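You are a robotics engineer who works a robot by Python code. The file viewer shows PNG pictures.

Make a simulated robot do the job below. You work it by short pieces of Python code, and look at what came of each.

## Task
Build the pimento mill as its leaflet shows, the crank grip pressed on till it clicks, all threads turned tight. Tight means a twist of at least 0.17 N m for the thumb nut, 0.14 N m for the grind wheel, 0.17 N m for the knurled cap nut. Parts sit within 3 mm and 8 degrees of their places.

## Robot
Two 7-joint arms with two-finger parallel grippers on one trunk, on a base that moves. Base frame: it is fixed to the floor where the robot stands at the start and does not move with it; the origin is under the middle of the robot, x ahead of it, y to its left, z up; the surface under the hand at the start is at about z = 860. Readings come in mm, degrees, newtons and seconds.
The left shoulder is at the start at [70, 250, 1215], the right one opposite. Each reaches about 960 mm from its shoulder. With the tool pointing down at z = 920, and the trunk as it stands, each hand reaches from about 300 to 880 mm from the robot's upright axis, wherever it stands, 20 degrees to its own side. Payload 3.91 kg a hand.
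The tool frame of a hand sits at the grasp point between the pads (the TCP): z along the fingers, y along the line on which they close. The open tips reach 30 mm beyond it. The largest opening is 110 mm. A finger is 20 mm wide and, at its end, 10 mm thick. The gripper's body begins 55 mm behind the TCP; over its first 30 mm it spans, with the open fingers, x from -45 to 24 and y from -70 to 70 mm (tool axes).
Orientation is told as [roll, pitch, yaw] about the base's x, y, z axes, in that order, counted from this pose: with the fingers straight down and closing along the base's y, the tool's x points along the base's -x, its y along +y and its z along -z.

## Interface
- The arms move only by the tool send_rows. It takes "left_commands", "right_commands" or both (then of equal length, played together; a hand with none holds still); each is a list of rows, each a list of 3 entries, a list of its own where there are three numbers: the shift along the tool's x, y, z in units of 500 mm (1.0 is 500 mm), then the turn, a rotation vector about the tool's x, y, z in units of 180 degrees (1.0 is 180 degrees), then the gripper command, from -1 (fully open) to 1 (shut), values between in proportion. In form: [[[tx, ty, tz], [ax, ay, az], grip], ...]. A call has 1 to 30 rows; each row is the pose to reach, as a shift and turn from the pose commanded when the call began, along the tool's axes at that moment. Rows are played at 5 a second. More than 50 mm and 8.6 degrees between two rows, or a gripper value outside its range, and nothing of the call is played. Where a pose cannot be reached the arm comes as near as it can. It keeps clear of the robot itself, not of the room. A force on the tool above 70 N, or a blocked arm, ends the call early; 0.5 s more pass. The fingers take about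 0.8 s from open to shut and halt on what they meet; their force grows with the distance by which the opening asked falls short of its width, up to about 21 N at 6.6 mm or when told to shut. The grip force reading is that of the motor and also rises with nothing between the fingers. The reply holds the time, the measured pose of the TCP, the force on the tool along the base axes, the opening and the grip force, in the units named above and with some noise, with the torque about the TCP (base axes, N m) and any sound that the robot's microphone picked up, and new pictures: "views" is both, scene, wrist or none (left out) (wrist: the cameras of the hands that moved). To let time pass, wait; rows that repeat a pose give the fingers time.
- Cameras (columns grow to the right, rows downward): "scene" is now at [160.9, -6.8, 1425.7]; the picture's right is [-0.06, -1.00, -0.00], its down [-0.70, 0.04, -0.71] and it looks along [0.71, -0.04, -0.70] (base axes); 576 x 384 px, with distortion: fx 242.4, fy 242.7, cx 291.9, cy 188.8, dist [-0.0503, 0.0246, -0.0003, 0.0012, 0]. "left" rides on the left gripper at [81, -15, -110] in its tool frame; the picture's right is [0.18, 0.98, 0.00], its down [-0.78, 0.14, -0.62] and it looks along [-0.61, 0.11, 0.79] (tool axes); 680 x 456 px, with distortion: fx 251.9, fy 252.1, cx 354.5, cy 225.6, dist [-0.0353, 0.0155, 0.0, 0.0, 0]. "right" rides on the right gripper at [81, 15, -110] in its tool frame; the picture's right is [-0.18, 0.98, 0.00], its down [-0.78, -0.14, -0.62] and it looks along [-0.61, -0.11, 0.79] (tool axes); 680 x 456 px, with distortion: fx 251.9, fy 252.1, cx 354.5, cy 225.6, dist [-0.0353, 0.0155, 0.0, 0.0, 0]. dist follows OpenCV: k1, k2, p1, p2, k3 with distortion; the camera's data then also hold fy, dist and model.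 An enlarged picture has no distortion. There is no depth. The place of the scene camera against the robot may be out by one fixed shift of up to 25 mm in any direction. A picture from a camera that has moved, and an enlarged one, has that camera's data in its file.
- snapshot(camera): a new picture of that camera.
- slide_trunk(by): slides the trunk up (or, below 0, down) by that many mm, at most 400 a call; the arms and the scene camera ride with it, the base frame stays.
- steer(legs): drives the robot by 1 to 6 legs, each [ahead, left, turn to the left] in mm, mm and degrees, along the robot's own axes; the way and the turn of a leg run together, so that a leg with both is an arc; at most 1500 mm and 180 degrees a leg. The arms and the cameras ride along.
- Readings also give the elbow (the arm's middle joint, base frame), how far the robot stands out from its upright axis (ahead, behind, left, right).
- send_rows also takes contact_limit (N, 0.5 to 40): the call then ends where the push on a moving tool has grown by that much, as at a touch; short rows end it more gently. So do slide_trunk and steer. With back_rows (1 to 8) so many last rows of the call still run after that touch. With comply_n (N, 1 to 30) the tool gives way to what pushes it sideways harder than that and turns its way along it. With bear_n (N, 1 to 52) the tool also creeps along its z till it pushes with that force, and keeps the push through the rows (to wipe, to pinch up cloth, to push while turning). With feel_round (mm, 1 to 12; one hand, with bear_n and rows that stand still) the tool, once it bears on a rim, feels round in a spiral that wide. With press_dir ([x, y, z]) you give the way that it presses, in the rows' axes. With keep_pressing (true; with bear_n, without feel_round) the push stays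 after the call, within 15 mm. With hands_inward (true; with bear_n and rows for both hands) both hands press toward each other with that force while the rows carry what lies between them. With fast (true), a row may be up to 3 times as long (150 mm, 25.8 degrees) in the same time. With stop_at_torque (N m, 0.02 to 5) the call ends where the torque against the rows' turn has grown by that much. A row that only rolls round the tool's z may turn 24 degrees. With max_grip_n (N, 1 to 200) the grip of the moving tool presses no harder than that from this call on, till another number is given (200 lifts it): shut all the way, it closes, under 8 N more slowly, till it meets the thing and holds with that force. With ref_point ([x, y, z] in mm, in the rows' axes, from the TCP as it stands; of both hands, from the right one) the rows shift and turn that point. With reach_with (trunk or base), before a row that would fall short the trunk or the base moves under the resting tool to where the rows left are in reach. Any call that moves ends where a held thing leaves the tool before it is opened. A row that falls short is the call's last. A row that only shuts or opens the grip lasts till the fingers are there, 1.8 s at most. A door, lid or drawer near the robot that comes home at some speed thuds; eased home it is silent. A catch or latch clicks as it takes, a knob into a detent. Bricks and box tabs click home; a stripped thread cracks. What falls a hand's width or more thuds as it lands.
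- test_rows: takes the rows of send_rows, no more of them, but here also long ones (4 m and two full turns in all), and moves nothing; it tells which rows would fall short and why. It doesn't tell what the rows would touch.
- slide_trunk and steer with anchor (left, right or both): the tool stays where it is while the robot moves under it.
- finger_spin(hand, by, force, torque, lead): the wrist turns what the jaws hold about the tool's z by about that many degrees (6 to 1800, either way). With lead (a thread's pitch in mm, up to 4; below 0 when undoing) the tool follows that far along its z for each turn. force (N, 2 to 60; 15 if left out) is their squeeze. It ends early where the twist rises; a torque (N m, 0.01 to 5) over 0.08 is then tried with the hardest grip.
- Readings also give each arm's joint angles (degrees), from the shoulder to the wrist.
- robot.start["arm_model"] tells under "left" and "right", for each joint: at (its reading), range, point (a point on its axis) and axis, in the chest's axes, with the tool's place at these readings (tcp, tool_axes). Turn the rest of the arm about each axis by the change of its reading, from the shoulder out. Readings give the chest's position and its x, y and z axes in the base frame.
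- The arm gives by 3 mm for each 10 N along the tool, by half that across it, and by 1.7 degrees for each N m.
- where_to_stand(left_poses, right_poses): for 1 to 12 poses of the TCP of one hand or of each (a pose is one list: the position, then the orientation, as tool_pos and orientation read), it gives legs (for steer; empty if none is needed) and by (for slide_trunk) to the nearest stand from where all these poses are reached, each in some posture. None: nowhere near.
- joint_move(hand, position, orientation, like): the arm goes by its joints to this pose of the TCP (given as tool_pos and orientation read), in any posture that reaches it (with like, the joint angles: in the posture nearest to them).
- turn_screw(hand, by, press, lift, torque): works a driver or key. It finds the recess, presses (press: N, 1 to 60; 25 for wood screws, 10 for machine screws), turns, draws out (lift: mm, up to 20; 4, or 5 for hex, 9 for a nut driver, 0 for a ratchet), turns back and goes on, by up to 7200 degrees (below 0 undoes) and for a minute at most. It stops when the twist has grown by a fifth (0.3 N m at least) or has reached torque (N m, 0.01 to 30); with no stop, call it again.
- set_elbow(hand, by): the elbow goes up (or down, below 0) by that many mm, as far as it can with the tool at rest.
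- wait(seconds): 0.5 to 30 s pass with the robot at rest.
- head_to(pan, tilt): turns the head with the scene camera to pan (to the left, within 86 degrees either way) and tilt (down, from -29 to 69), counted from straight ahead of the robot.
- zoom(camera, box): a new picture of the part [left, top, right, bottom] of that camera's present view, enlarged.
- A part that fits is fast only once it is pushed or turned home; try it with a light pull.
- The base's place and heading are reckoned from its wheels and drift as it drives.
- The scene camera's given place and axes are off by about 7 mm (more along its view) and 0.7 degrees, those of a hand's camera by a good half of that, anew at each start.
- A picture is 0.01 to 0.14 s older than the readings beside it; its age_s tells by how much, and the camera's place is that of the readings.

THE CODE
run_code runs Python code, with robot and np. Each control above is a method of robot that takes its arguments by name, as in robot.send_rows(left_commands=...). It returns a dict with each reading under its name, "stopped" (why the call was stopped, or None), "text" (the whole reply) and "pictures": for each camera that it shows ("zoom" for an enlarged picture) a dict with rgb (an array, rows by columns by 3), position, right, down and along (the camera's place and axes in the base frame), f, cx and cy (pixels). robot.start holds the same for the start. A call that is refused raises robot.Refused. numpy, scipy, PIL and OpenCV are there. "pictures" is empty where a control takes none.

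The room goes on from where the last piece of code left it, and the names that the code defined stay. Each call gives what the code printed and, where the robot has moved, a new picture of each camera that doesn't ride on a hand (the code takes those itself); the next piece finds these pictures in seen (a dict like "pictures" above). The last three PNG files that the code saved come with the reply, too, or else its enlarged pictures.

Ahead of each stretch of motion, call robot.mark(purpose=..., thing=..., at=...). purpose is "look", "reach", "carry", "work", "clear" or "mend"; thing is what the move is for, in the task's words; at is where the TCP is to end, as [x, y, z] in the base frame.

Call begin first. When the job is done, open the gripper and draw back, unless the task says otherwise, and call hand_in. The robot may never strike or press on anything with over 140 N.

Request:
begin()

```text
The code runs in /workdir/runs/start0.
time: 0.0
left_tool_pos: [653.6, 202.8, 1164.4]
left_orientation: [0.2, 0.1, 0.0]
left_ft_force: [-0.8, 0.9, -0.2]
left_ft_torque: [0.0, -0.02, 0.0]
left_finger_gap: 109.9
left_grasp_force: 0.1
left_joint angles: [86.0, 32.0, -61.9, 84.3, 83.3, -115.3, 49.9]
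left_elbow: [416.0, 443.7, 1199.8]
right_tool_pos: [479.3, -339.0, 1121.3]
right_orientation: [0.0, 0.1, 0.0]
right_ft_force: [0.3, -1.1, 0.4]
right_ft_torque: [0.03, -0.02, -0.03]
right_finger_gap: 110.2
right_grasp_force: 0.1
right_joint angles: [68.9, 62.2, -47.6, 119.1, -87.3, 115.1, -126.2]
right_elbow: [262.2, -596.6, 1156.8]
trunk travel left (down, up): [-650.0, 290.0]
robot x, y, heading: [0.8, -2.5, 0.0]
stands out: [712.0, 290.0, 533.0, 682.0]
chest position: [4.5, -1.1, 1214.9]
chest axes: [[1.0, 0.0, -0.004], [0.0, 1.0, 0.0006], [0.004, -0.0006, 1.0]]
head pan, tilt: [-3.2, 44.5]
at 0 s; pictures: scene
```

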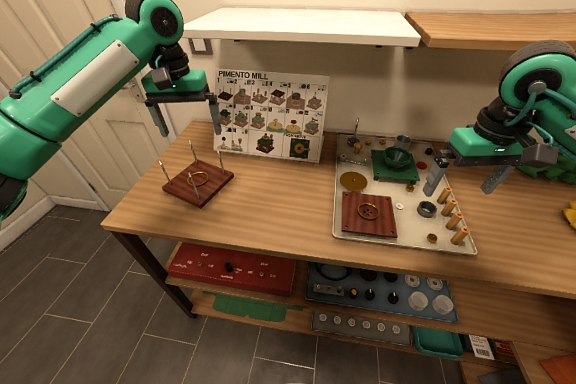

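```python
from PIL import Image
import os
print(robot.start.keys())
print(robot.start['arm_model'])
def save(p,name):
    Image.fromarray(p['rgb']).save(name)
r=robot.zoom(camera='scene',box=[205,62,340,170]); p=r['pictures']['zoom']; print(p['rgb'].shape, {k:v for k,v in p.items() if k!='rgb'}); save(p,'a.png')
r=robot.zoom(camera='scene',box=[320,110,490,260]); save(r['pictures']['zoom'],'b.png')
r=robot.zoom(camera='scene',box=[145,130,250,215]); save(r['pictures']['zoom'],'c.png')
print(r['text'])
```

```text
dict_keys(['stopped', 'text', 'time', 'left_tool_pos', 'left_orientation', 'left_ft_force', 'left_ft_torque', 'left_finger_gap', 'left_grasp_force', 'left_joint angles', 'left_elbow', 'right_tool_pos', 'right_orientation', 'right_ft_force', 'right_ft_torque', 'right_finger_gap', 'right_grasp_force', 'right_joint angles', 'right_elbow', 'trunk travel left (down, up)', 'robot x, y, heading', 'stands out', 'chest position', 'chest axes', 'head pan, tilt', 'pictures', 'arm_model'])
{'left': {'at': [85.97, 31.99, -61.87, 84.26, 83.3, -115.33, 49.92], 'range': [[-66.0, 170.0], [-23.0, 147.0], [-147.0, 147.0], [2.0, 144.0], [-164.0, 164.0], [-115.0, 115.0], [-172.0, 172.0]], 'point': [[65.2, 175.2, 0.5], [65.2, 250.8, 0.4], [166.7, 314.3, -6.4], [413.7, 447.7, -13.4], [498.1, 377.9, 35.8], [643.9, 204.1, 144.5], [644.3, 204.1, 89.5]], 'axis': [[0.0, -1.0, 0.0006], [0.0663, 0.0006, 0.9978], [-0.8463, -0.5297, 0.0566], [0.1907, -0.4004, -0.8963], [-0.5796, 0.691, -0.432], [-0.7646, -0.6445, -0.005], [-0.0068, 0.0003, 1.0]], 'slides': [False, False, False, False, False, False, False], 'tcp': [645.2, 204.0, -45.5], 'tool_axes': [[-1.0, -0.0009, -0.0068], [-0.0009, 1.0, -0.0003], [0.0068, -0.0003, -1.0]]}, 'right': {'at': [68.95, 62.16, -47.62, 119.05, -87.31, 115.14, -126.17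], 'range': [[-66.0, 170.0], [-23.0, 147.0], [-147.0, 147.0], [2.0, 144.0], [-164.0, 164.0], [-115.0, 115.0], [-172.0, 172.0]], 'point': [[65.2, -173.6, 0.7], [65.2, -249.2, 0.8], [117.6, -355.3, -19.1], [256.8, -596.1, -57.5], [335.6, -521.6, -5.9], [469.2, -337.6, 101.8], [469.6, -337.6, 46.8]], 'axis': [[0.0, -1.0, 0.0006], [-0.3555, -0.0006, -0.9347], [0.4365, -0.8843, -0.1655], [-0.2944, -0.3142, 0.9025], [0.5312, 0.7313, 0.4279], [-0.8074, 0.59, -0.006], [0.0069, -0.0008, -1.0]], 'slides': [False, False, False, False, False, False, False], 'tcp': [470.5, -337.7, -88.2], 'tool_axes': [[-1.0, -0.0003, -0.0069], [-0.0003, 1.0, -0.0008], [0.0069, -0.0008, -1.0]]}}
(384, 576, 3) {'position': array([ 160.9,   -6.8, 1425.7]), 'right': array([-5.560e-02, -9.985e-01, -4.000e-04]), 'down': array([-0.7021,  0.0394, -0.711 ]), 'along': array([ 0.7099, -0.0393, -0.7032]), 'f': 845.7, 'cx': 357.5, 'cy': 449.4, 'age_s': 0.022}
4.44 times; it has an f, cx and cy of its own
at 0 s; pictures: a.png, b.png, c.png
```

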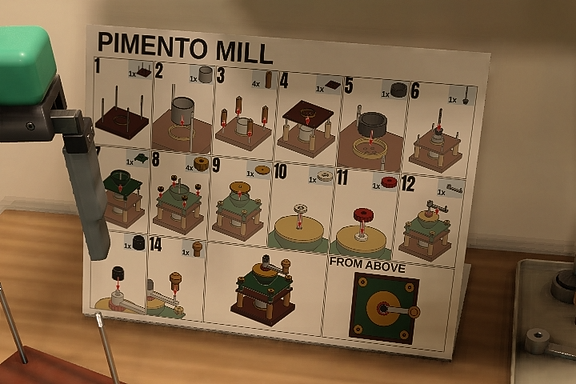

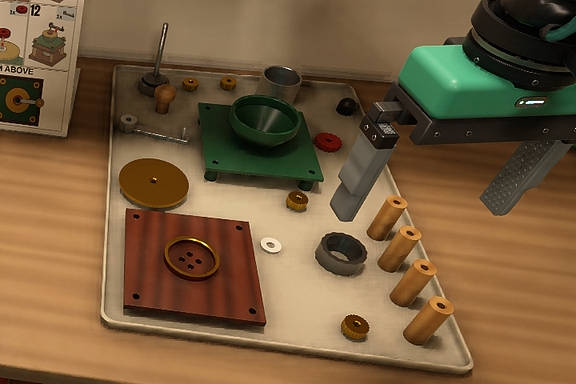

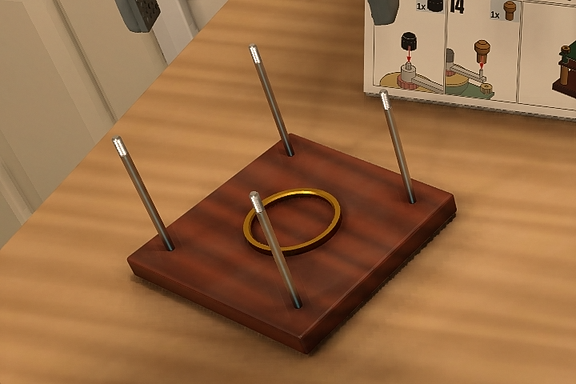

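```python
def zm(cam,box,name=None,scale=1):
    r=robot.zoom(camera=cam,box=box); p=r['pictures']['zoom']
    if name:
        im=Image.fromarray(p['rgb'])
        if scale!=1: im=im.resize((int(im.width*scale),int(im.height*scale)),Image.LANCZOS)
        im.save(name)
    return p
zm('scene',[212,72,282,118],'a.png',2)
zm('scene',[266,72,336,118],'b.png',2)
zm('scene',[212,102,282,148],'c.png',2)
```

```text
at 0 s; pictures: a.png, b.png, c.png
```

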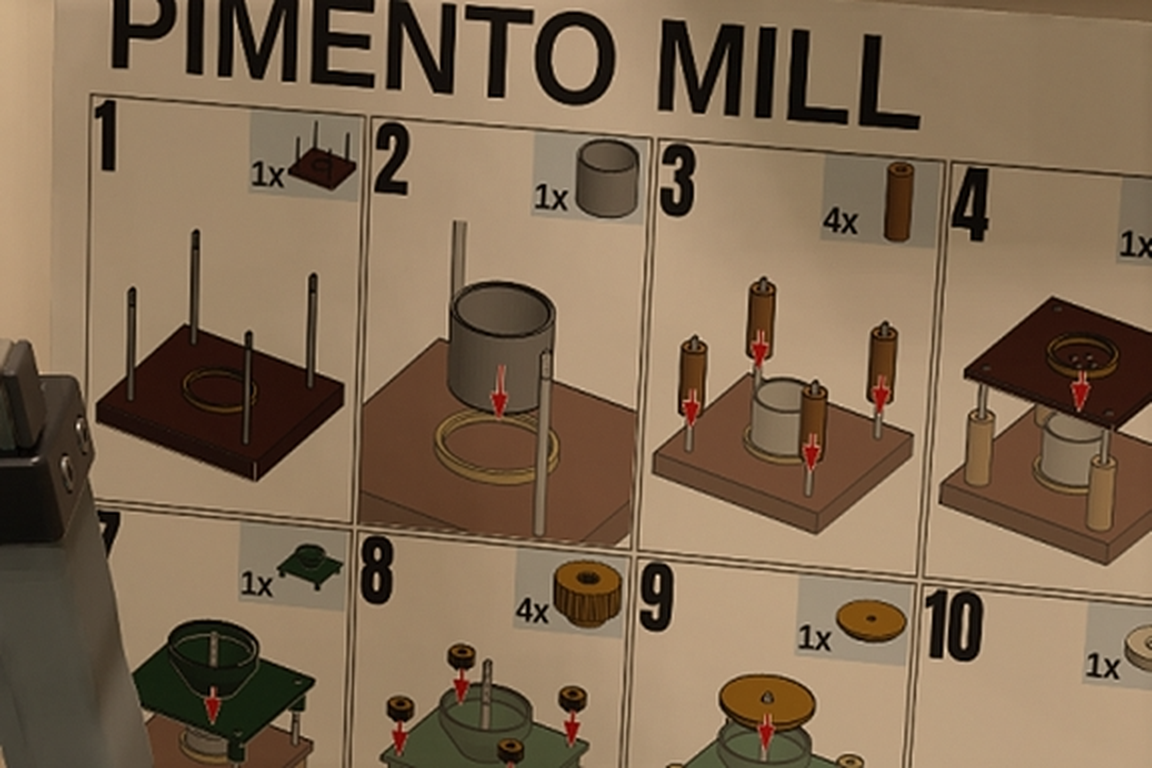

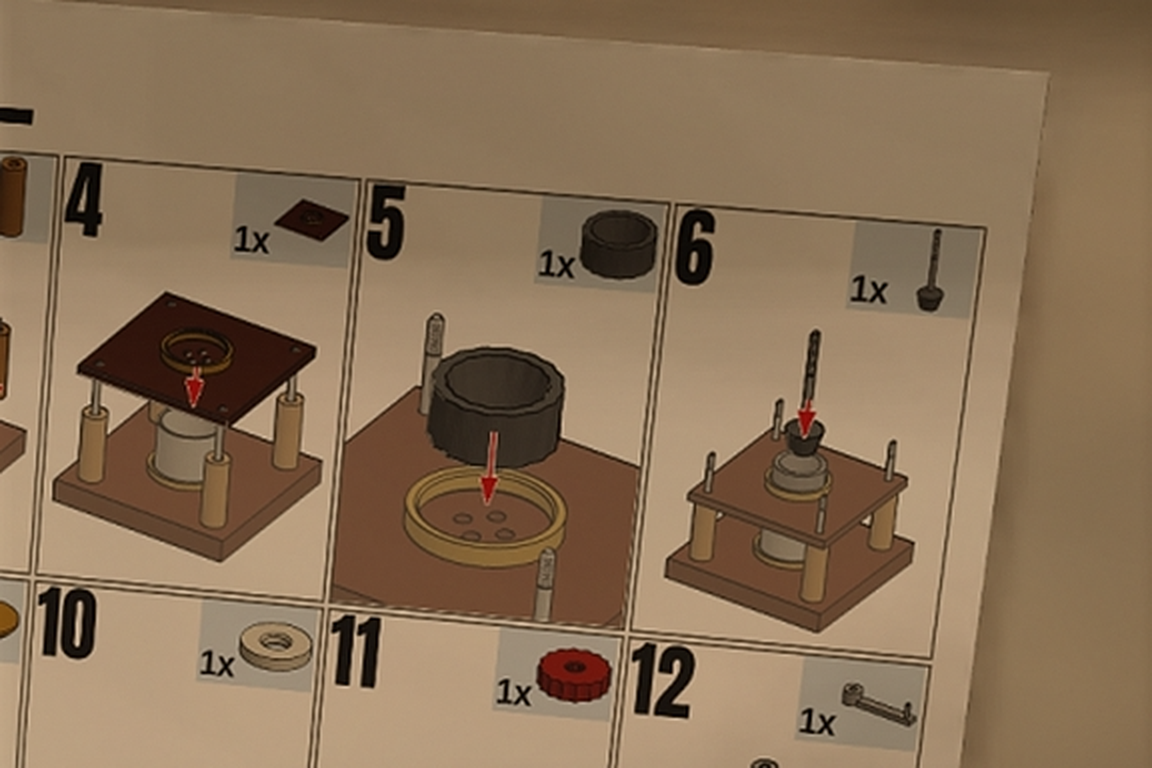

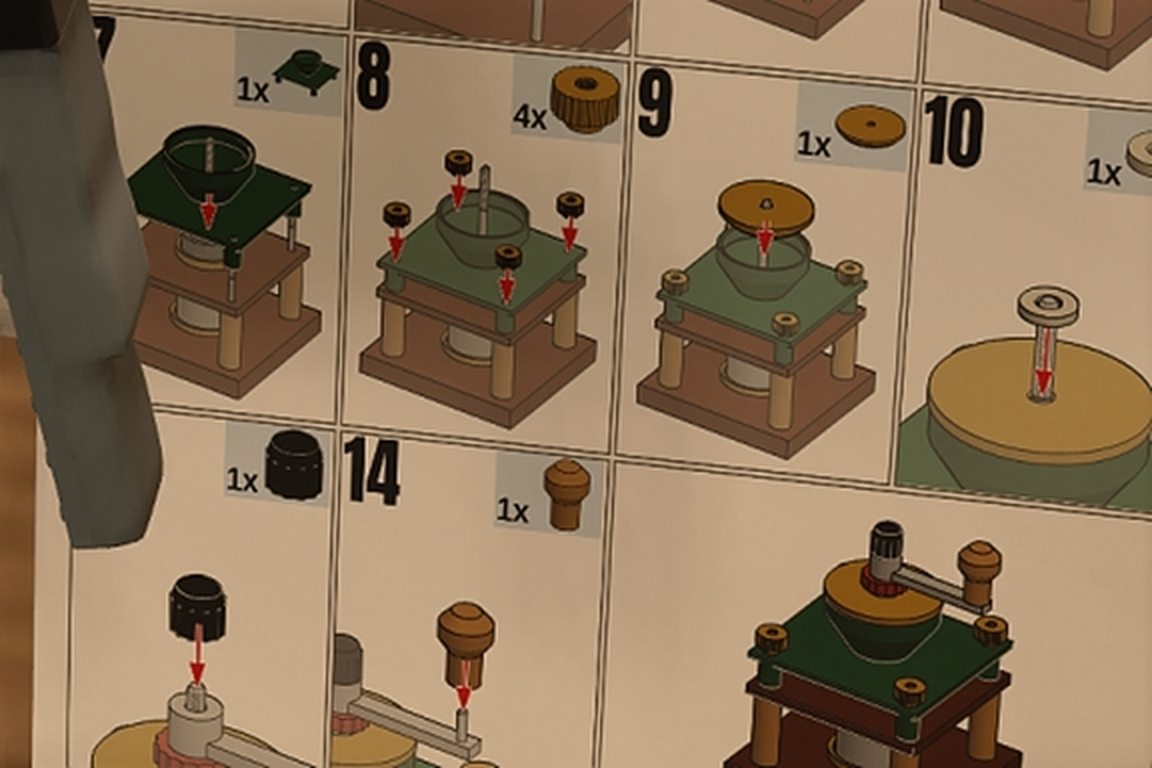

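```python
zm('scene',[256,104,336,166],'a.png',2)
r=robot.snapshot(camera='left'); pl=r['pictures']['left']; save(pl,'b.png'); print({k:v for k,v in pl.items() if k!='rgb'})
r=robot.snapshot(camera='right'); pr=r['pictures']['right']; save(pr,'c.png'); print({k:v for k,v in pr.items() if k!='rgb'})
```

```text
{'position': array([ 573.9,  187. , 1276.1]), 'right': array([-0.1788,  0.9838,  0.0021]), 'down': array([0.7768, 0.1398, 0.6142]), 'along': array([ 0.6039,  0.1115, -0.7892]), 'f': 251.9, 'cx': 354.5, 'cy': 225.6, 'fy': 252.1, 'dist': array([-0.0353,  0.0155,  0.    ,  0.    ,  0.    ]), 'model': 'radial', 'age_s': 0.034}
{'position': array([ 399. , -324.1, 1234.9]), 'right': array([ 1.785e-01,  9.839e-01, -3.000e-04]), 'down': array([ 0.7769, -0.1407,  0.6137]), 'along': array([ 0.6039, -0.1098, -0.7895]), 'f': 251.9, 'cx': 354.5, 'cy': 225.6, 'fy': 252.1, 'dist': array([-0.0353,  0.0155,  0.    ,  0.    ,  0.    ]), 'model': 'radial', 'age_s': 0.017}
at 0 s; pictures: a.png, b.png, c.png
```

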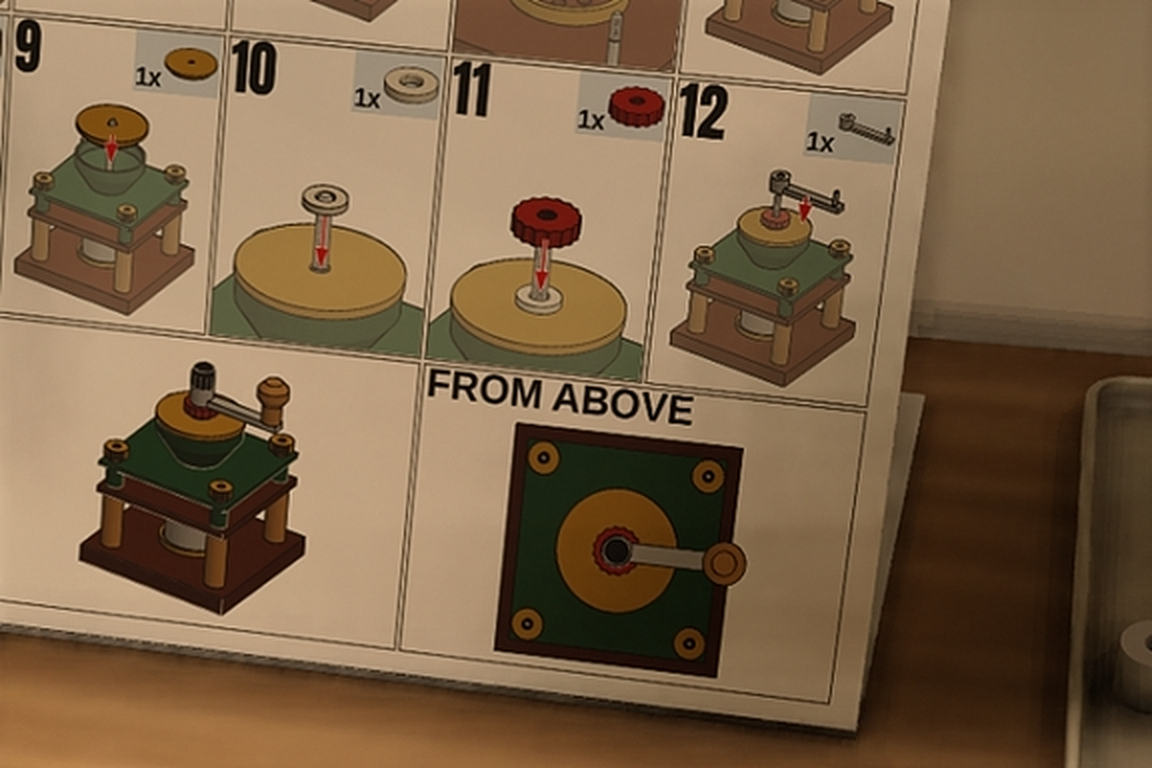

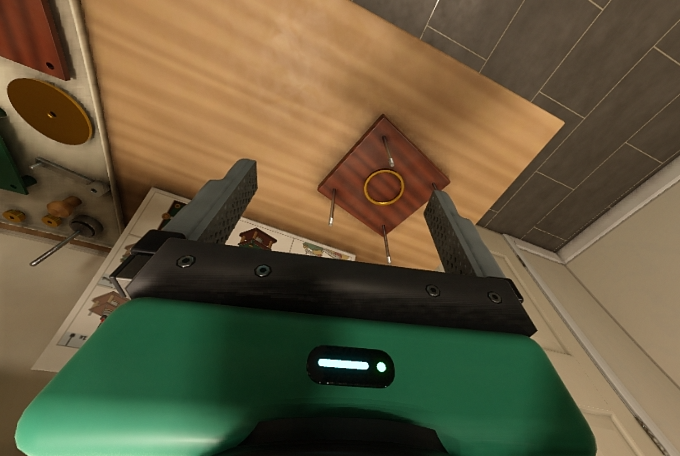

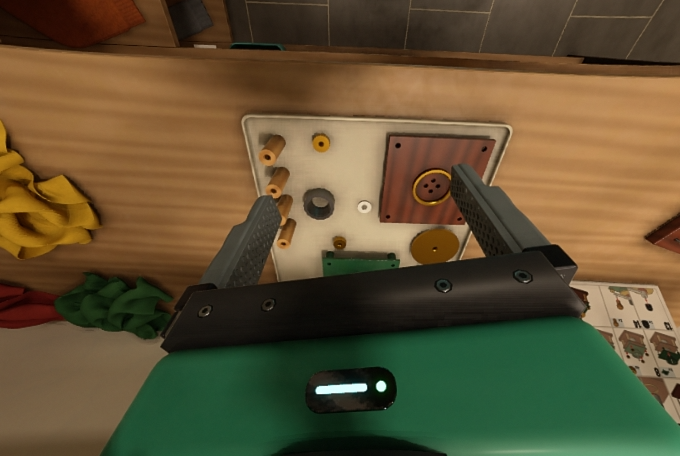

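```python
Z={}
Z['s1']=zm('scene',[330,112,410,172],'a.png',2)
Z['s2']=zm('scene',[370,126,450,190],'b.png',2)
Z['s3']=zm('scene',[390,180,480,252],'c.png',2)
```

```text
at 0 s; pictures: a.png, b.png, c.png
```

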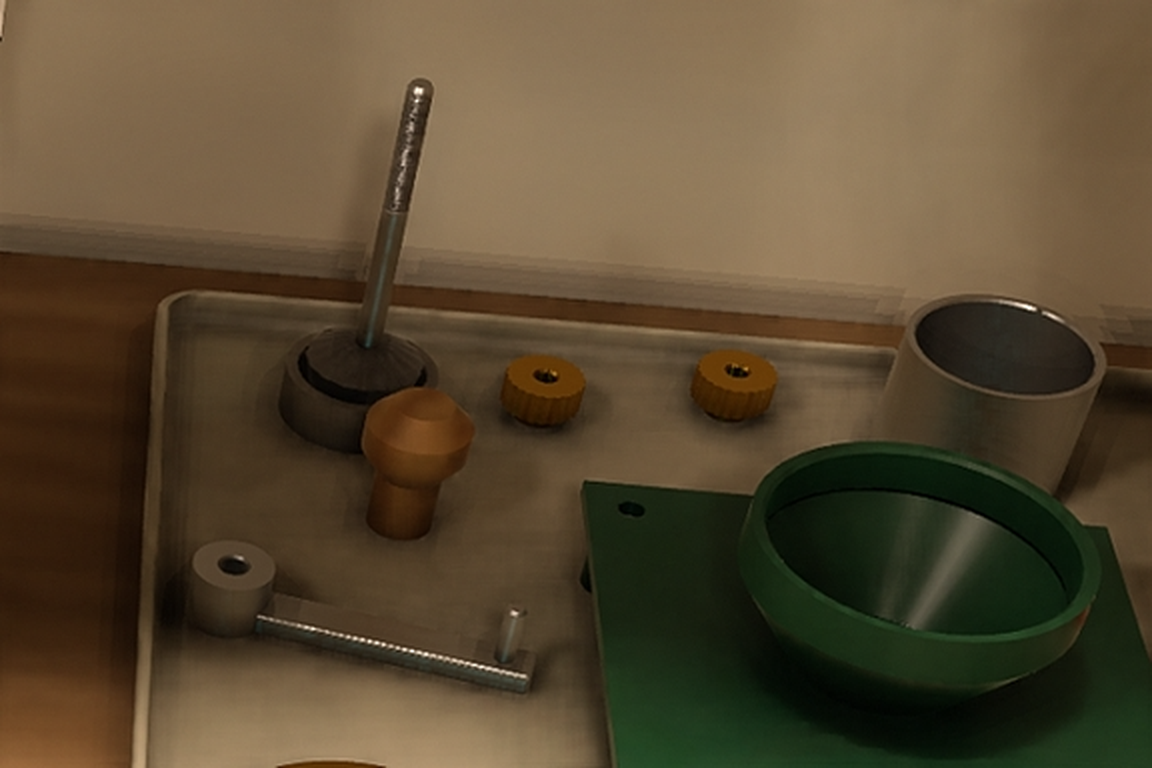

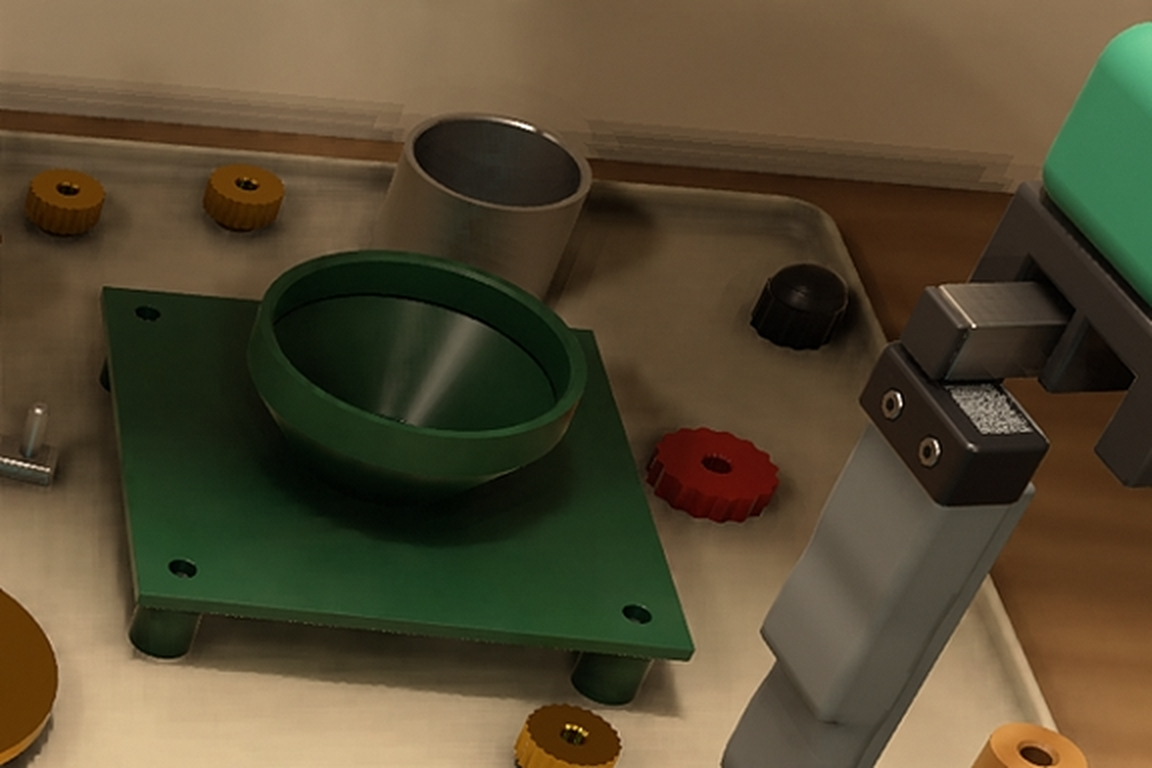

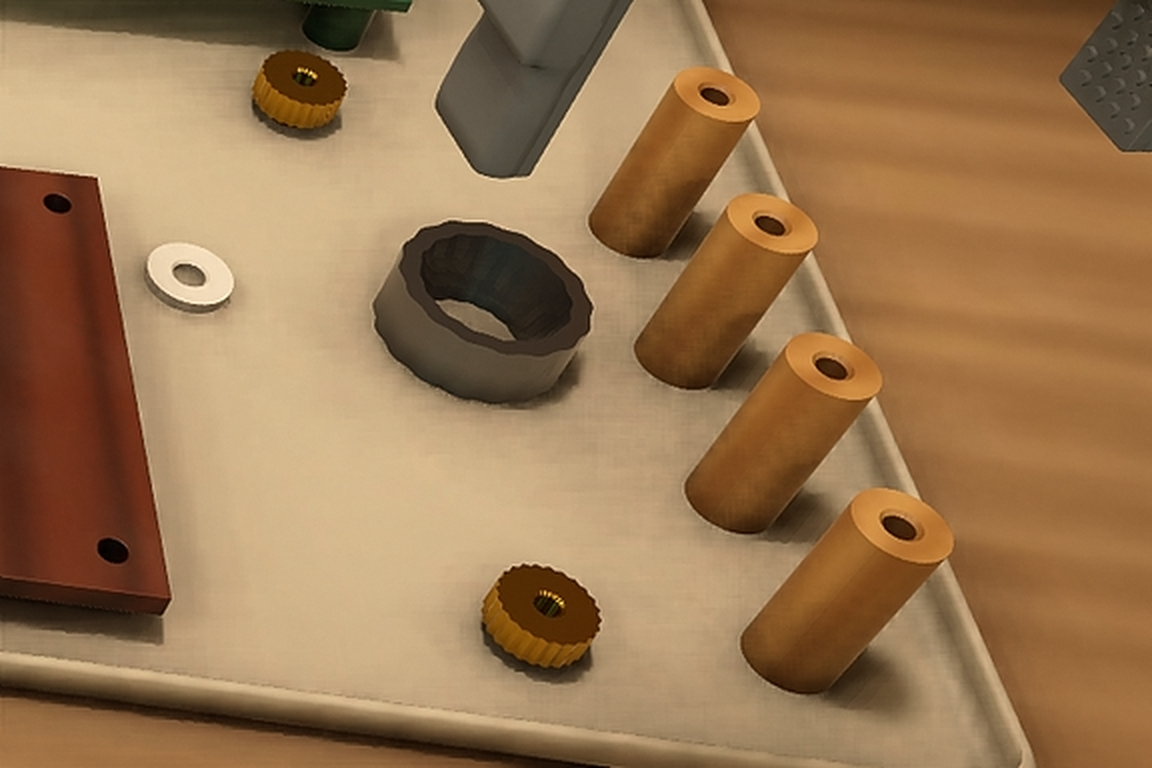

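```python
Z['r1']=zm('right',[240,110,400,280],'a.png',2)
Z['l1']=zm('left',[0,140,130,280],'b.png',2)
Z['l2']=zm('left',[305,105,465,275],'c.png',2)
for k in Z: print(k,Z[k]['rgb'].shape,Z[k]['f'],Z[k]['cx'],Z[k]['cy'])
```

```text
s1 (384, 576, 3) 1528.7 -209.5 489.6
s2 (384, 576, 3) 1429.8 -417.5 376.5
s3 (384, 576, 3) 1267.5 -472.2 46.5
r1 (455, 680, 3) 668.2 432.8 310.1
l1 (455, 680, 3) 804.7 1143.3 278.5
l2 (455, 680, 3) 668.2 257.7 323.5
at 0 s; pictures: a.png, b.png, c.png
```

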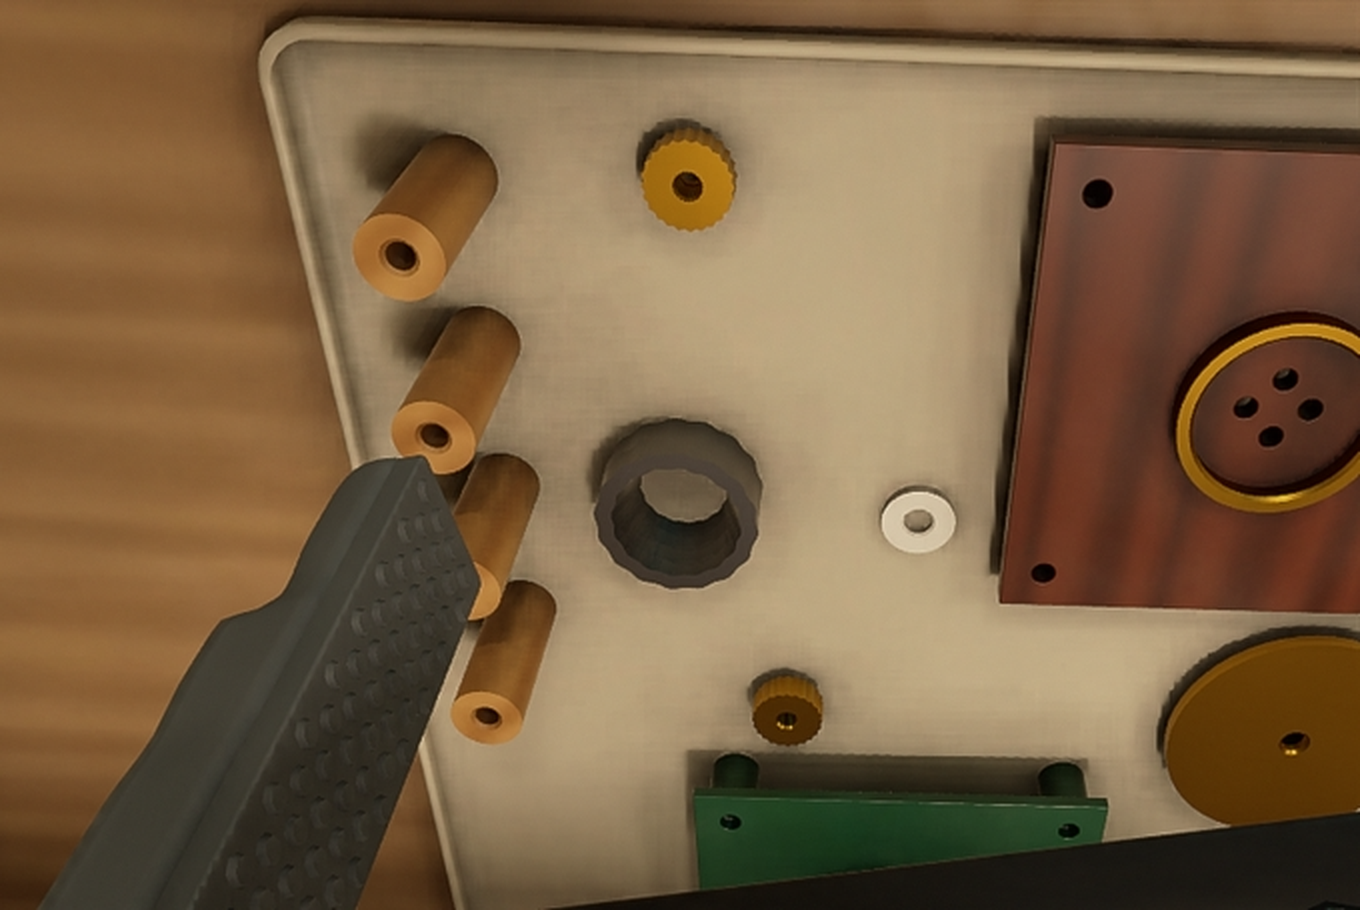

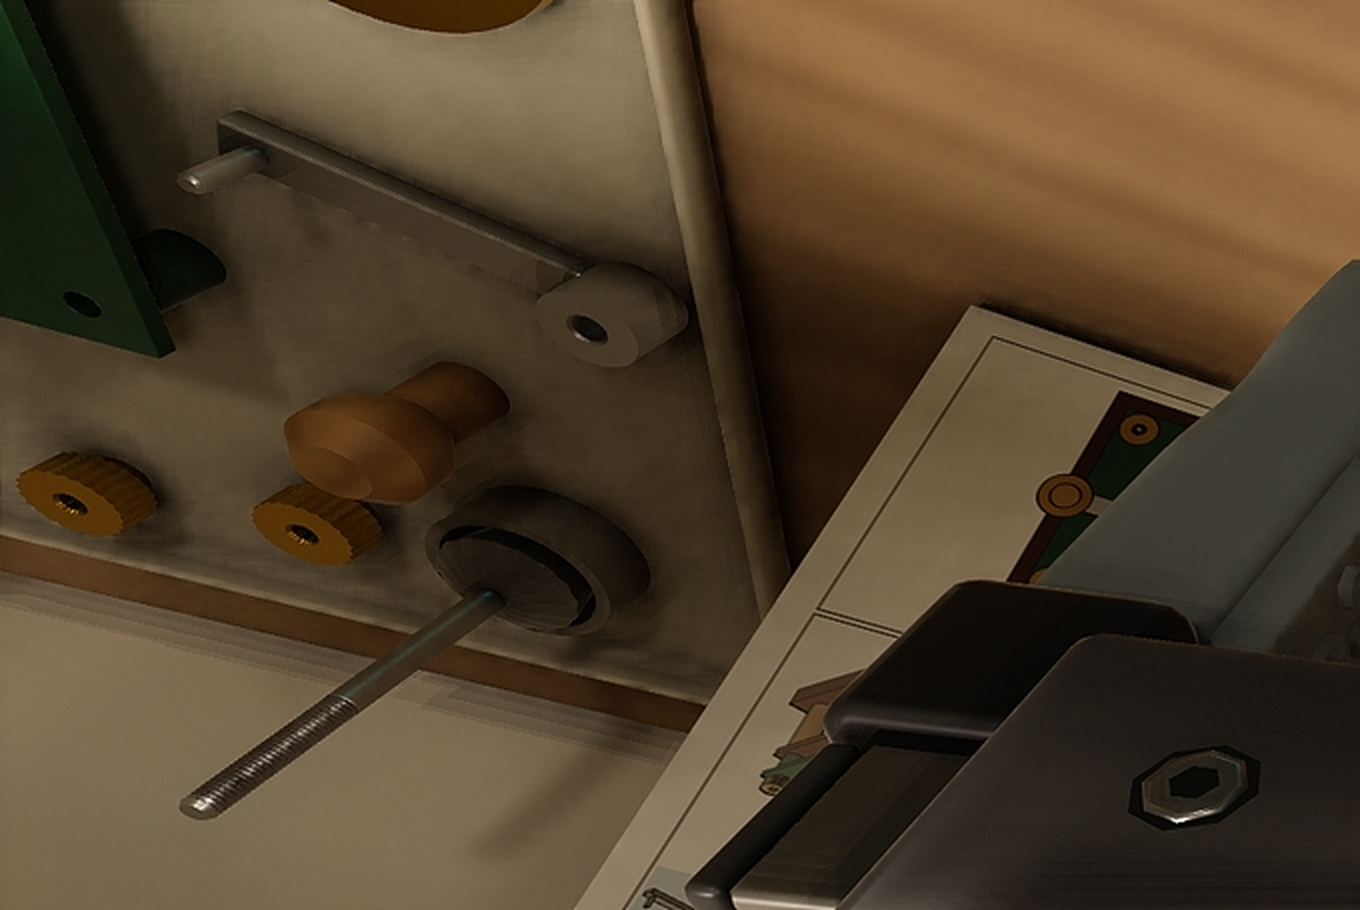

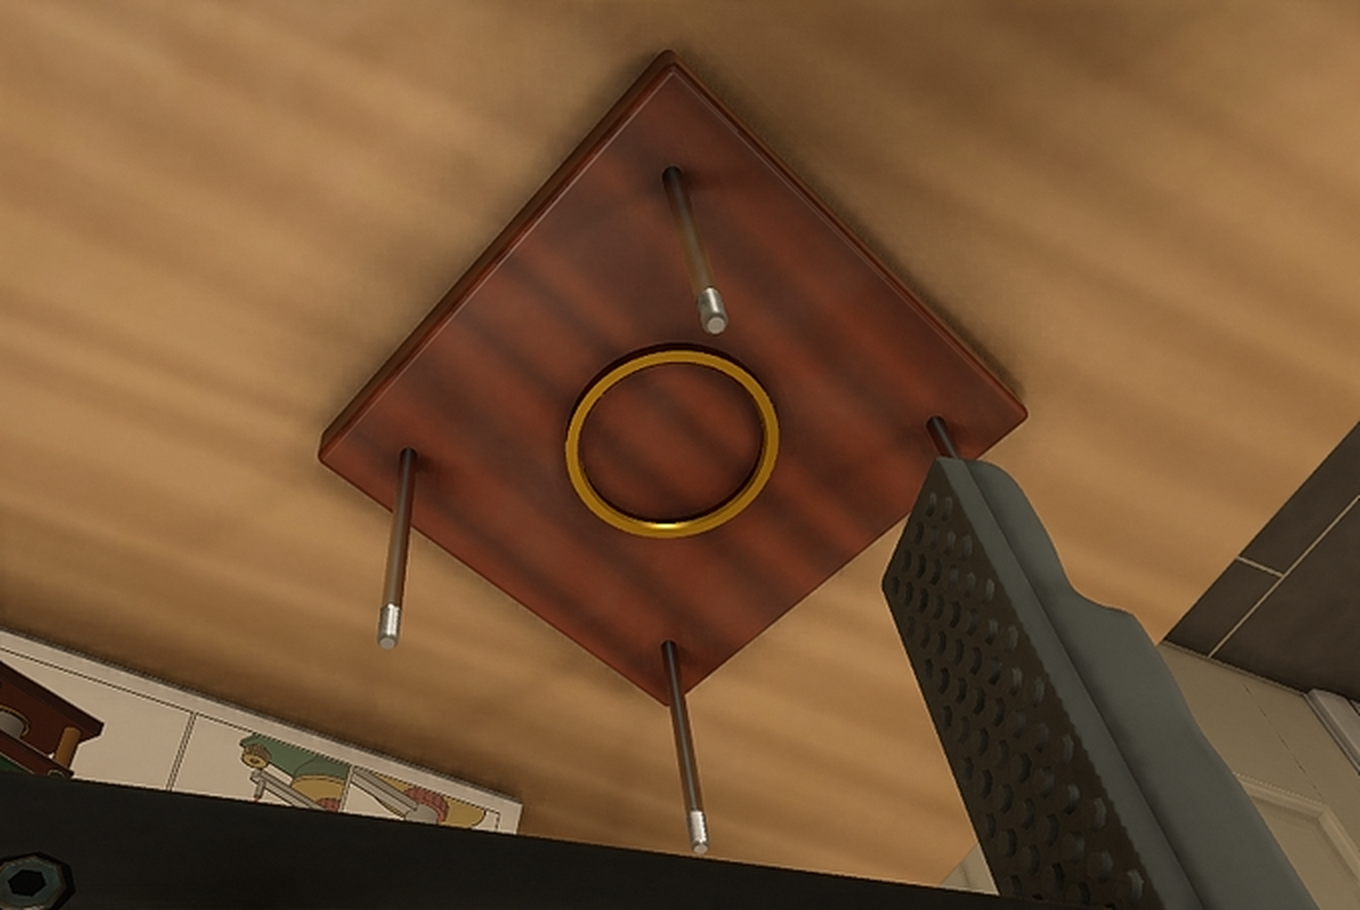

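```python
import cv2
from scipy.spatial.transform import Rotation as Rot
from scipy.optimize import least_squares
np.set_printoptions(precision=2,suppress=True,linewidth=150)
def ray(p,u,v,s=1):
    u=(u+0.5)/s-0.5; v=(v+0.5)/s-0.5
    x=(u-p['cx'])/p['f']; y=(v-p['cy'])/p.get('fy',p['f'])
    if p.get('dist') is not None:
        xy=cv2.undistortPoints(np.array([[[x,y]]],float),np.eye(3),np.array(p['dist'],float))[0,0]; x,y=xy
    d=x*np.array(p['right'])+y*np.array(p['down'])+np.array(p['along'])
    return np.array(p['position'],float),d/np.linalg.norm(d)
def onz(p,u,v,z,s=1):
    o,d=ray(p,u,v,s); return o+d*(z-o[2])/d[2]
def tri(rays):
    A=np.zeros((3,3));b=np.zeros(3)
    for o,d in rays:
        M=np.eye(3)-np.outer(d,d);A+=M;b+=M@o
    X=np.linalg.solve(A,b)
    return X,[round(float(np.linalg.norm(np.cross(X-o,d))),2) for o,d in rays]
def proj(p,X,s=1):
    X=np.atleast_2d(X)-np.array(p['position'])
    M=np.linalg.inv(np.array([p['right'],p['down'],p['along']]).T)
    c=X@M.T
    x=c[:,0]/c[:,2];y=c[:,1]/c[:,2]
    if p.get('dist') is not None:
        k1,k2,p1,p2,k3=p['dist'];r2=x*x+y*y;g=1+k1*r2+k2*r2**2+k3*r2**3
        x,y=x*g+2*p1*x*y+p2*(r2+2*x*x),y*g+p1*(r2+2*y*y)+2*p2*x*y
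    u=x*p['f']+p['cx'];v=y*p.get('fy',p['f'])+p['cy']
    return np.stack([(u+.5)*s-.5,(v+.5)*s-.5],1)
Z['s4']=zm('scene',[150,133,246,213],'a.png',2)
Z['s5']=zm('scene',[332,165,412,245],'b.png',2)
Z['r2']=zm('right',[370,120,510,270],'c.png',2)
```

```text
at 0 s; pictures: a.png, b.png, c.png
```

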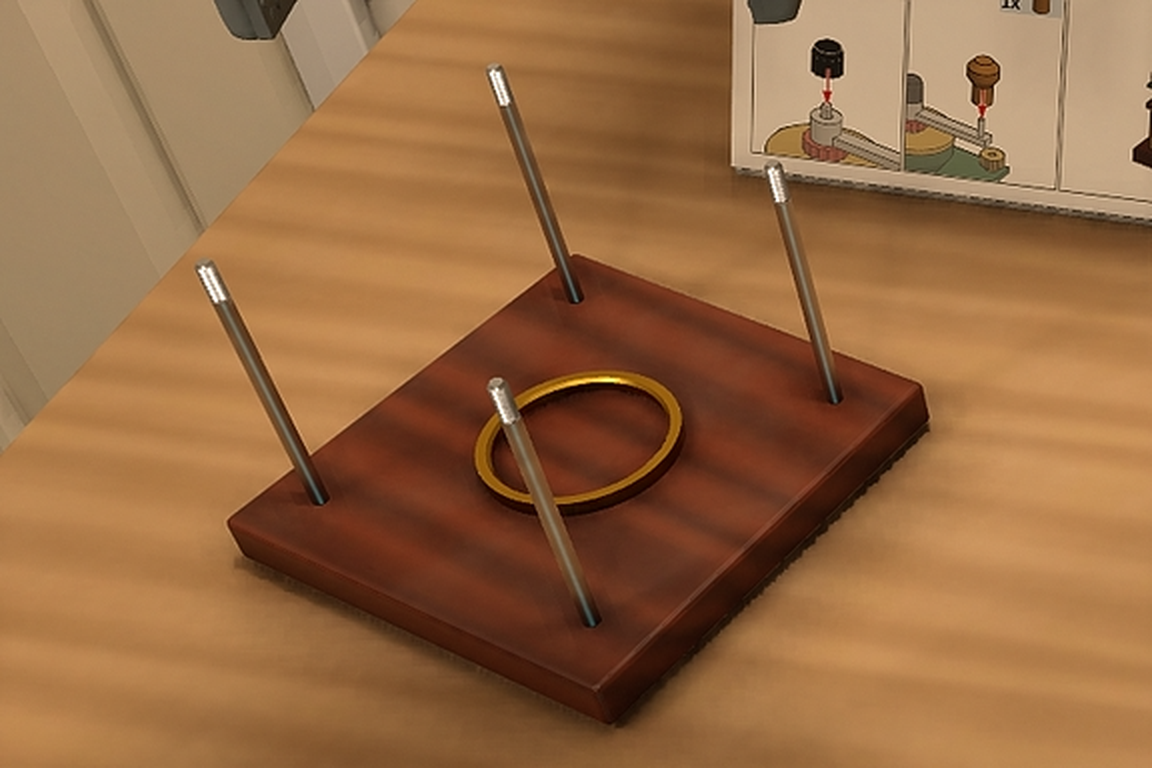

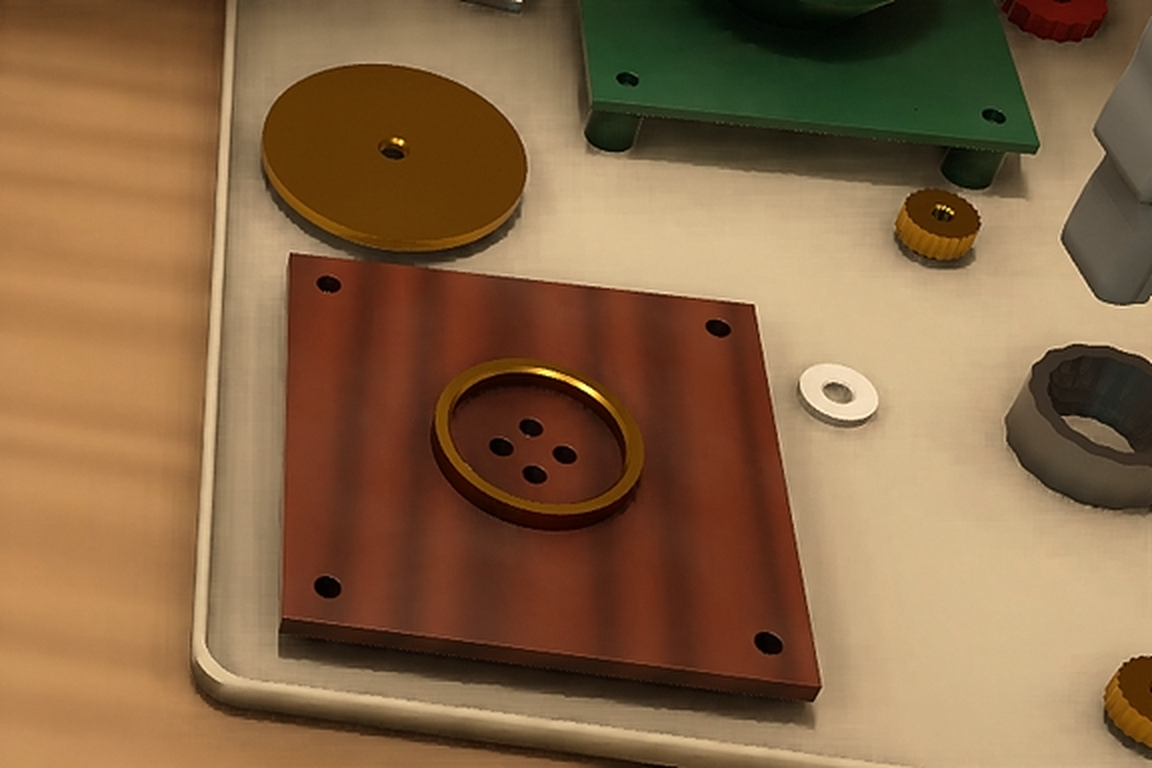

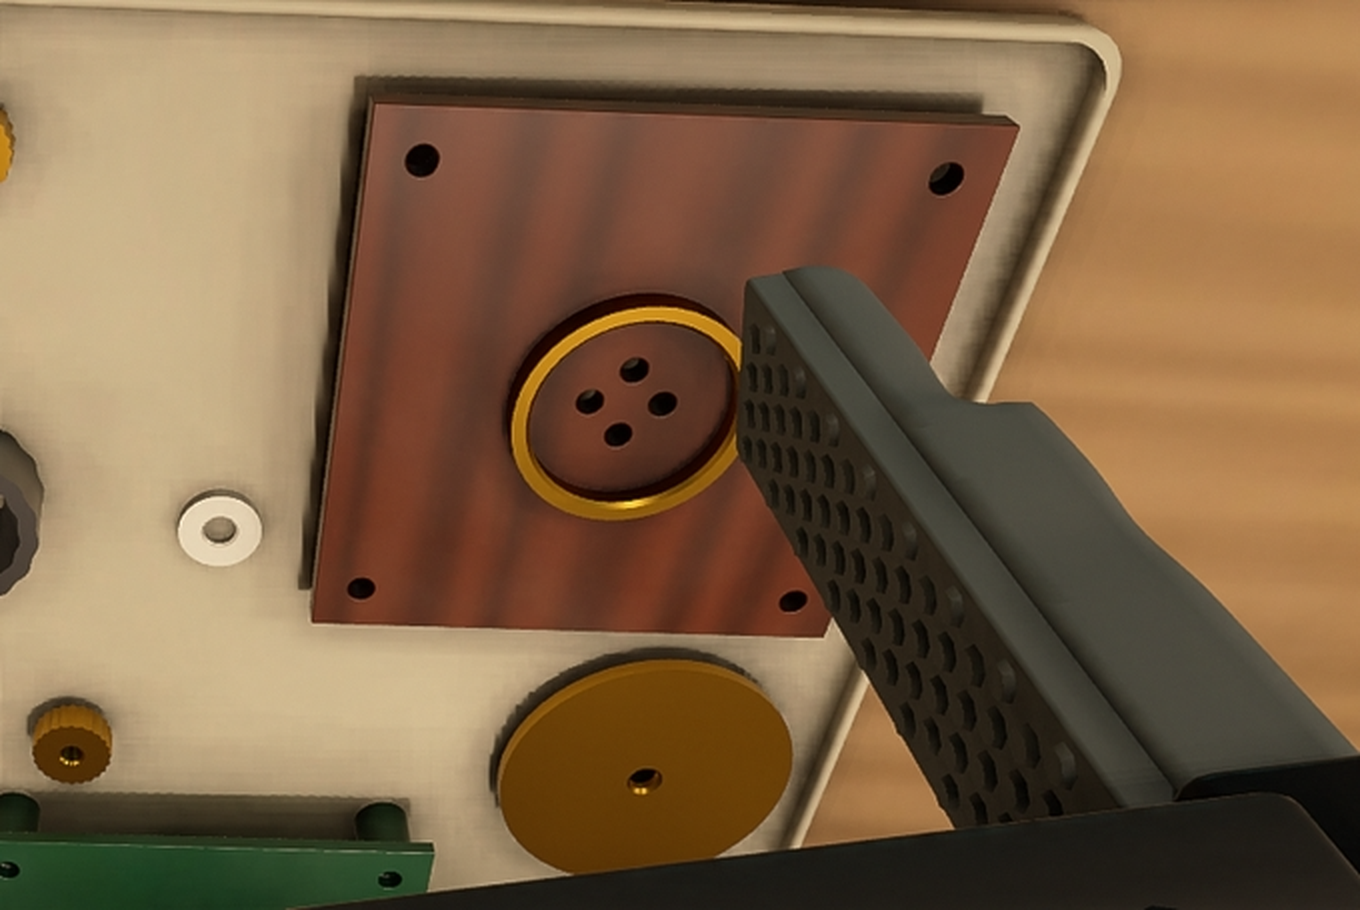

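```python
obs={
'rodN_tip':[('s4',497,383),('l2',714,324)],'rodN_ft':[('s4',592,622),('l2',672,174)],
'rodL_ft':[('s4',320,500),('l2',935,423)],
'rodF_tip':[('s4',495,69),('l2',700,848)],'rodF_ft':[('s4',575,299),('l2',668,646)],
'rodR_tip':[('s4',773,166),('l2',387,643)],'rodR_ft':[('s4',834,400),('l2',408,454)],
'cN':[('s4',598,690),('l2',673,68)],'cR':[('s4',919,384),('l2',320,458)],'cL':[('s4',229,523),('l2',1027,413)],'cF':[('s4',577,255),('l2',668,707)],
'phNL':[('s5',327,586),('r2',946,178)],'phNR':[('s5',768,642),('r2',422,160)],'phFL':[('s5',328,284),('r2',793,601)],'phFR':[('s5',718,327),('r2',361,588)],
'pcNL':[('s5',282,618),('r2',1019,125)],'pcNR':[('s5',821,686),('r2',373,102)],'pcFL':[('s5',290,253),('r2',825,637)],'pcFR':[('s5',755,304),('r2',312,622)],
'washer':[('s5',838,392),('r2',220,530)],'lid':[('s5',394,148),('r2',644,780)],'nutB':[('s5',942,213),('r2',71,755)],
'hhNL':[('s5',627,78),('r2',390,879)],'hhNR':[('s5',993,115),('r2',8,870)],
'sp1':[('s3',900,526),('r1',400,255)],'sp2':[('s3',832,368),('r1',434,435)],'sp4':[('s3',714,95),('r1',487,715)],
'nutA':[('s3',548,603),('r1',688,186)],'ring':[('s3',496,288),('r1',677,521)],
'shaft_tip':[('s1',421,86),('l1',197,806)],'shaft_ft':[('s1',370,343),('l1',492,598)],
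'nutC':[('s1',546,375),('l1',301,535)],'nutD':[('s1',736,371),('l1',68,504)],
'hub':[('s1',234,564),('l1',587,327)],'pin':[('s1',516,610),('l1',192,181)],'grip':[('s1',421,404),('l1',335,470)],'hhFL':[('s1',631,509),('l1',82,304)],
}
for k,v in obs.items():
    X,e=tri([ray(Z[c],u,w,2) for c,u,w in v]); print(k,X,e)
```

```text
rodN_tip [699.77 259.16 973.08] [0.08, 0.08]
rodN_ft [698.3  258.4  869.38] [0.07, 0.07]
rodL_ft [765.27 368.31 867.39] [0.43, 0.43]
rodF_tip [883.65 306.59 965.77] [0.28, 0.28]
rodF_ft [875.95 303.38 866.36] [0.59, 0.59]
rodR_tip [811.08 194.1  971.4 ] [1.16, 1.16]
rodR_ft [807.59 193.29 869.25] [0.98, 0.98]
cN [669.36 251.12 867.36] [0.41, 0.41]
cR [814.56 163.26 869.45] [0.78, 0.78]
cL [756.65 397.94 866.15] [0.9, 0.9]
cF [910.68 312.21 861.11] [0.06, 0.06]
phNL [ 550.37 -173.6   897.28] [6.28, 6.28]
phNR [ 524.85 -290.75  897.07] [6.7, 6.7]
phFL [ 664.23 -199.41  900.82] [5.62, 5.62]
phFR [ 636.58 -314.9   903.69] [5.89, 5.89]
pcNL [ 541.08 -158.87  896.21] [6.43, 6.43]
pcNR [ 510.48 -300.47  895.78] [6.67, 6.67]
pcFL [ 677.88 -190.03  901.6 ] [5.59, 5.59]
pcFR [ 644.48 -329.09  905.02] [5.95, 5.95]
washer [ 620.46 -350.64  889.55] [6.31, 6.31]
lid [ 728.24 -237.04  898.01] [4.93, 4.93]
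nutB [ 679.24 -403.14  906.59] [5.61, 5.61]
hhNL [ 738.48 -316.32  916.2 ] [4.52, 4.52]
hhNR [ 706.96 -426.78  922.66] [5.03, 5.03]
sp1 [ 498.2  -460.4   928.78] [7.09, 7.09]
sp2 [ 542.52 -466.98  934.64] [7.19, 7.19]
sp4 [ 623.72 -476.24  950.01] [6.02, 6.02]
nutA [ 506.14 -395.02  891.55] [7.1, 7.1]
ring [ 595.13 -418.75  908.35] [6.71, 6.71]
shaft_tip [ 983.45 -303.94  975.06] [2.03, 2.03]
shaft_ft [ 986.64 -306.3   883.78] [2.4, 2.4]
nutC [ 978.66 -363.22  874.87] [2.4, 2.4]
nutD [ 976.65 -424.46  875.78] [2.68, 2.68]
hub [ 881.54 -241.29  876.75] [1.71, 1.71]
pin [ 847.06 -315.19  883.21] [1.8, 1.8]
grip [ 923.66 -303.08  902.73] [2.03, 2.03]
hhFL [ 889.67 -361.06  886.62] [2.27, 2.27]
at 0 s; pictures: none, as the robot has not moved
```

```python
def corr(p,c):
    q=dict(p); Rm=Rot.from_rotvec(np.radians(c[3:6])).as_matrix()
    q['position']=np.array(p['position'])+c[:3]
    for k in('right','down','along'): q[k]=Rm@np.array(p[k])
    return q
names=list(obs)
X0=np.array([tri([ray(Z[c],u,w,2) for c,u,w in obs[k]])[0] for k in names])
def res(x):
    C={'s':x[0:6],'l':x[6:12],'r':x[12:18]}; P=dict(zip(names,x[18:].reshape(-1,3)))
    ZZ={k:corr(Z[k],C[k[0]]) for k in Z}
    r=[]
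    for k in names:
        for c,u,w in obs[k]: r+=list((proj(ZZ[c],P[k],2)[0]-[u,w])/1.5)
    r+=list(x[0:3]/14)+list(x[3:6]/0.5)+list(x[6:9]/2.5)+list(x[9:12]/0.3)+list(x[12:15]/2.5)+list(x[15:18]/0.3)
    def same(ks,s=0.3):
        z=np.array([P[k][2] for k in ks]); return list((z-z.mean())/s)
    r+=same(['rodN_ft','rodL_ft','rodF_ft','rodR_ft'])+same(['rodN_tip','rodF_tip','rodR_tip'])+same(['cN','cR','cL'])
    r+=same(['phNL','phNR','phFL','phFR','pcNL','pcNR','pcFL','pcFR'])+same(['sp1','sp2','sp4'])+same(['nutA','nutB','nutC','nutD'])+same(['hhNL','hhNR','hhFL'])
    for a in 'NFR': r+=list((P['rod%s_tip'%a]-P['rod%s_ft'%a])[:2]/0.5)
    return np.array(r)
s=least_squares(res,np.r_[np.zeros(18),X0.ravel()])
print(s.cost,s.x[:18].reshape(3,6))
P0=dict(zip(names,s.x[18:].reshape(-1,3)))
for k in names: print(k,P0[k])
CS=s.x[:6].copy(); CL=s.x[6:12].copy(); CR=s.x[12:18].copy()
d=lambda a,b:np.linalg.norm(P0[a]-P0[b])
print(d('rodN_ft','rodL_ft'),d('rodL_ft','rodF_ft'),d('rodF_ft','rodR_ft'),d('rodR_ft','rodN_ft'))
print(d('phNL','phNR'),d('phNR','phFR'),d('phFR','phFL'),d('phFL','phNL'))
print(d('pcNL','pcNR'),d('pcNR','pcFR'),d('pcFR','pcFL'),d('pcFL','pcNL'))
print(d('hhNL','hhNR'),d('hhNL','hhFL'),d('hub','pin'))
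```

```text
11.00261130856666 [[11.07  5.78  1.88  0.11  0.04  0.01]
 [-0.64  0.15  0.86  0.15  0.01  0.12]
 [ 0.28 -0.33 -0.92 -0.23  0.08 -0.17]]
rodN_tip [692.05 256.62 990.41]
rodN_ft [691.81 256.67 889.18]
rodL_ft [754.53 361.37 889.22]
rodF_tip [859.3  298.66 990.28]
rodF_ft [859.29 298.77 889.25]
rodR_tip [796.76 194.16 990.33]
rodR_ft [796.59 194.14 889.18]
cN [663.75 249.58 887.75]
cR [804.26 165.43 887.88]
cL [746.4  389.88 887.83]
cF [890.73 306.57 885.9 ]
phNL [ 559.9  -170.1   889.89]
phNR [ 533.78 -289.46  889.87]
phFL [ 678.92 -196.36  889.86]
phFR [ 652.81 -315.73  889.88]
pcNL [ 550.01 -155.29  889.78]
pcNR [ 518.58 -299.16  889.82]
pcFL [ 693.55 -186.67  889.93]
pcFR [ 662.09 -330.81  889.91]
washer [ 635.78 -352.65  875.76]
lid [ 747.53 -235.35  884.06]
nutB [ 702.4  -410.06  886.97]
hhNL [ 762.87 -318.52  898.49]
hhNR [ 736.99 -437.92  898.48]
sp1 [ 503.83 -458.59  928.01]
sp2 [ 551.8  -469.13  927.99]
sp4 [ 648.16 -490.08  927.99]
nutA [ 513.48 -394.62  886.99]
ring [ 610.03 -423.39  894.55]
shaft_tip [ 974.03 -289.74  984.35]
shaft_ft [ 976.54 -291.47  895.83]
nutC [ 968.96 -346.99  886.96]
nutD [ 967.77 -407.47  887.07]
hub [ 873.77 -227.83  889.49]
pin [ 840.76 -300.26  895.14]
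grip [ 915.31 -288.45  914.21]
hhFL [ 882.32 -344.98  898.42]
122.05233934337554 122.04092487886687 121.97870097302544 122.0178154350358
122.18120226794933 121.89720016183546 122.19472724566597 121.88745184142262
147.26109792052304 146.9614749503832 147.53019681654555 146.92672540014436
122.17028692236472 122.3437226979941 79.79941719838276
at 0 s; pictures: none, as the robot has not moved
```

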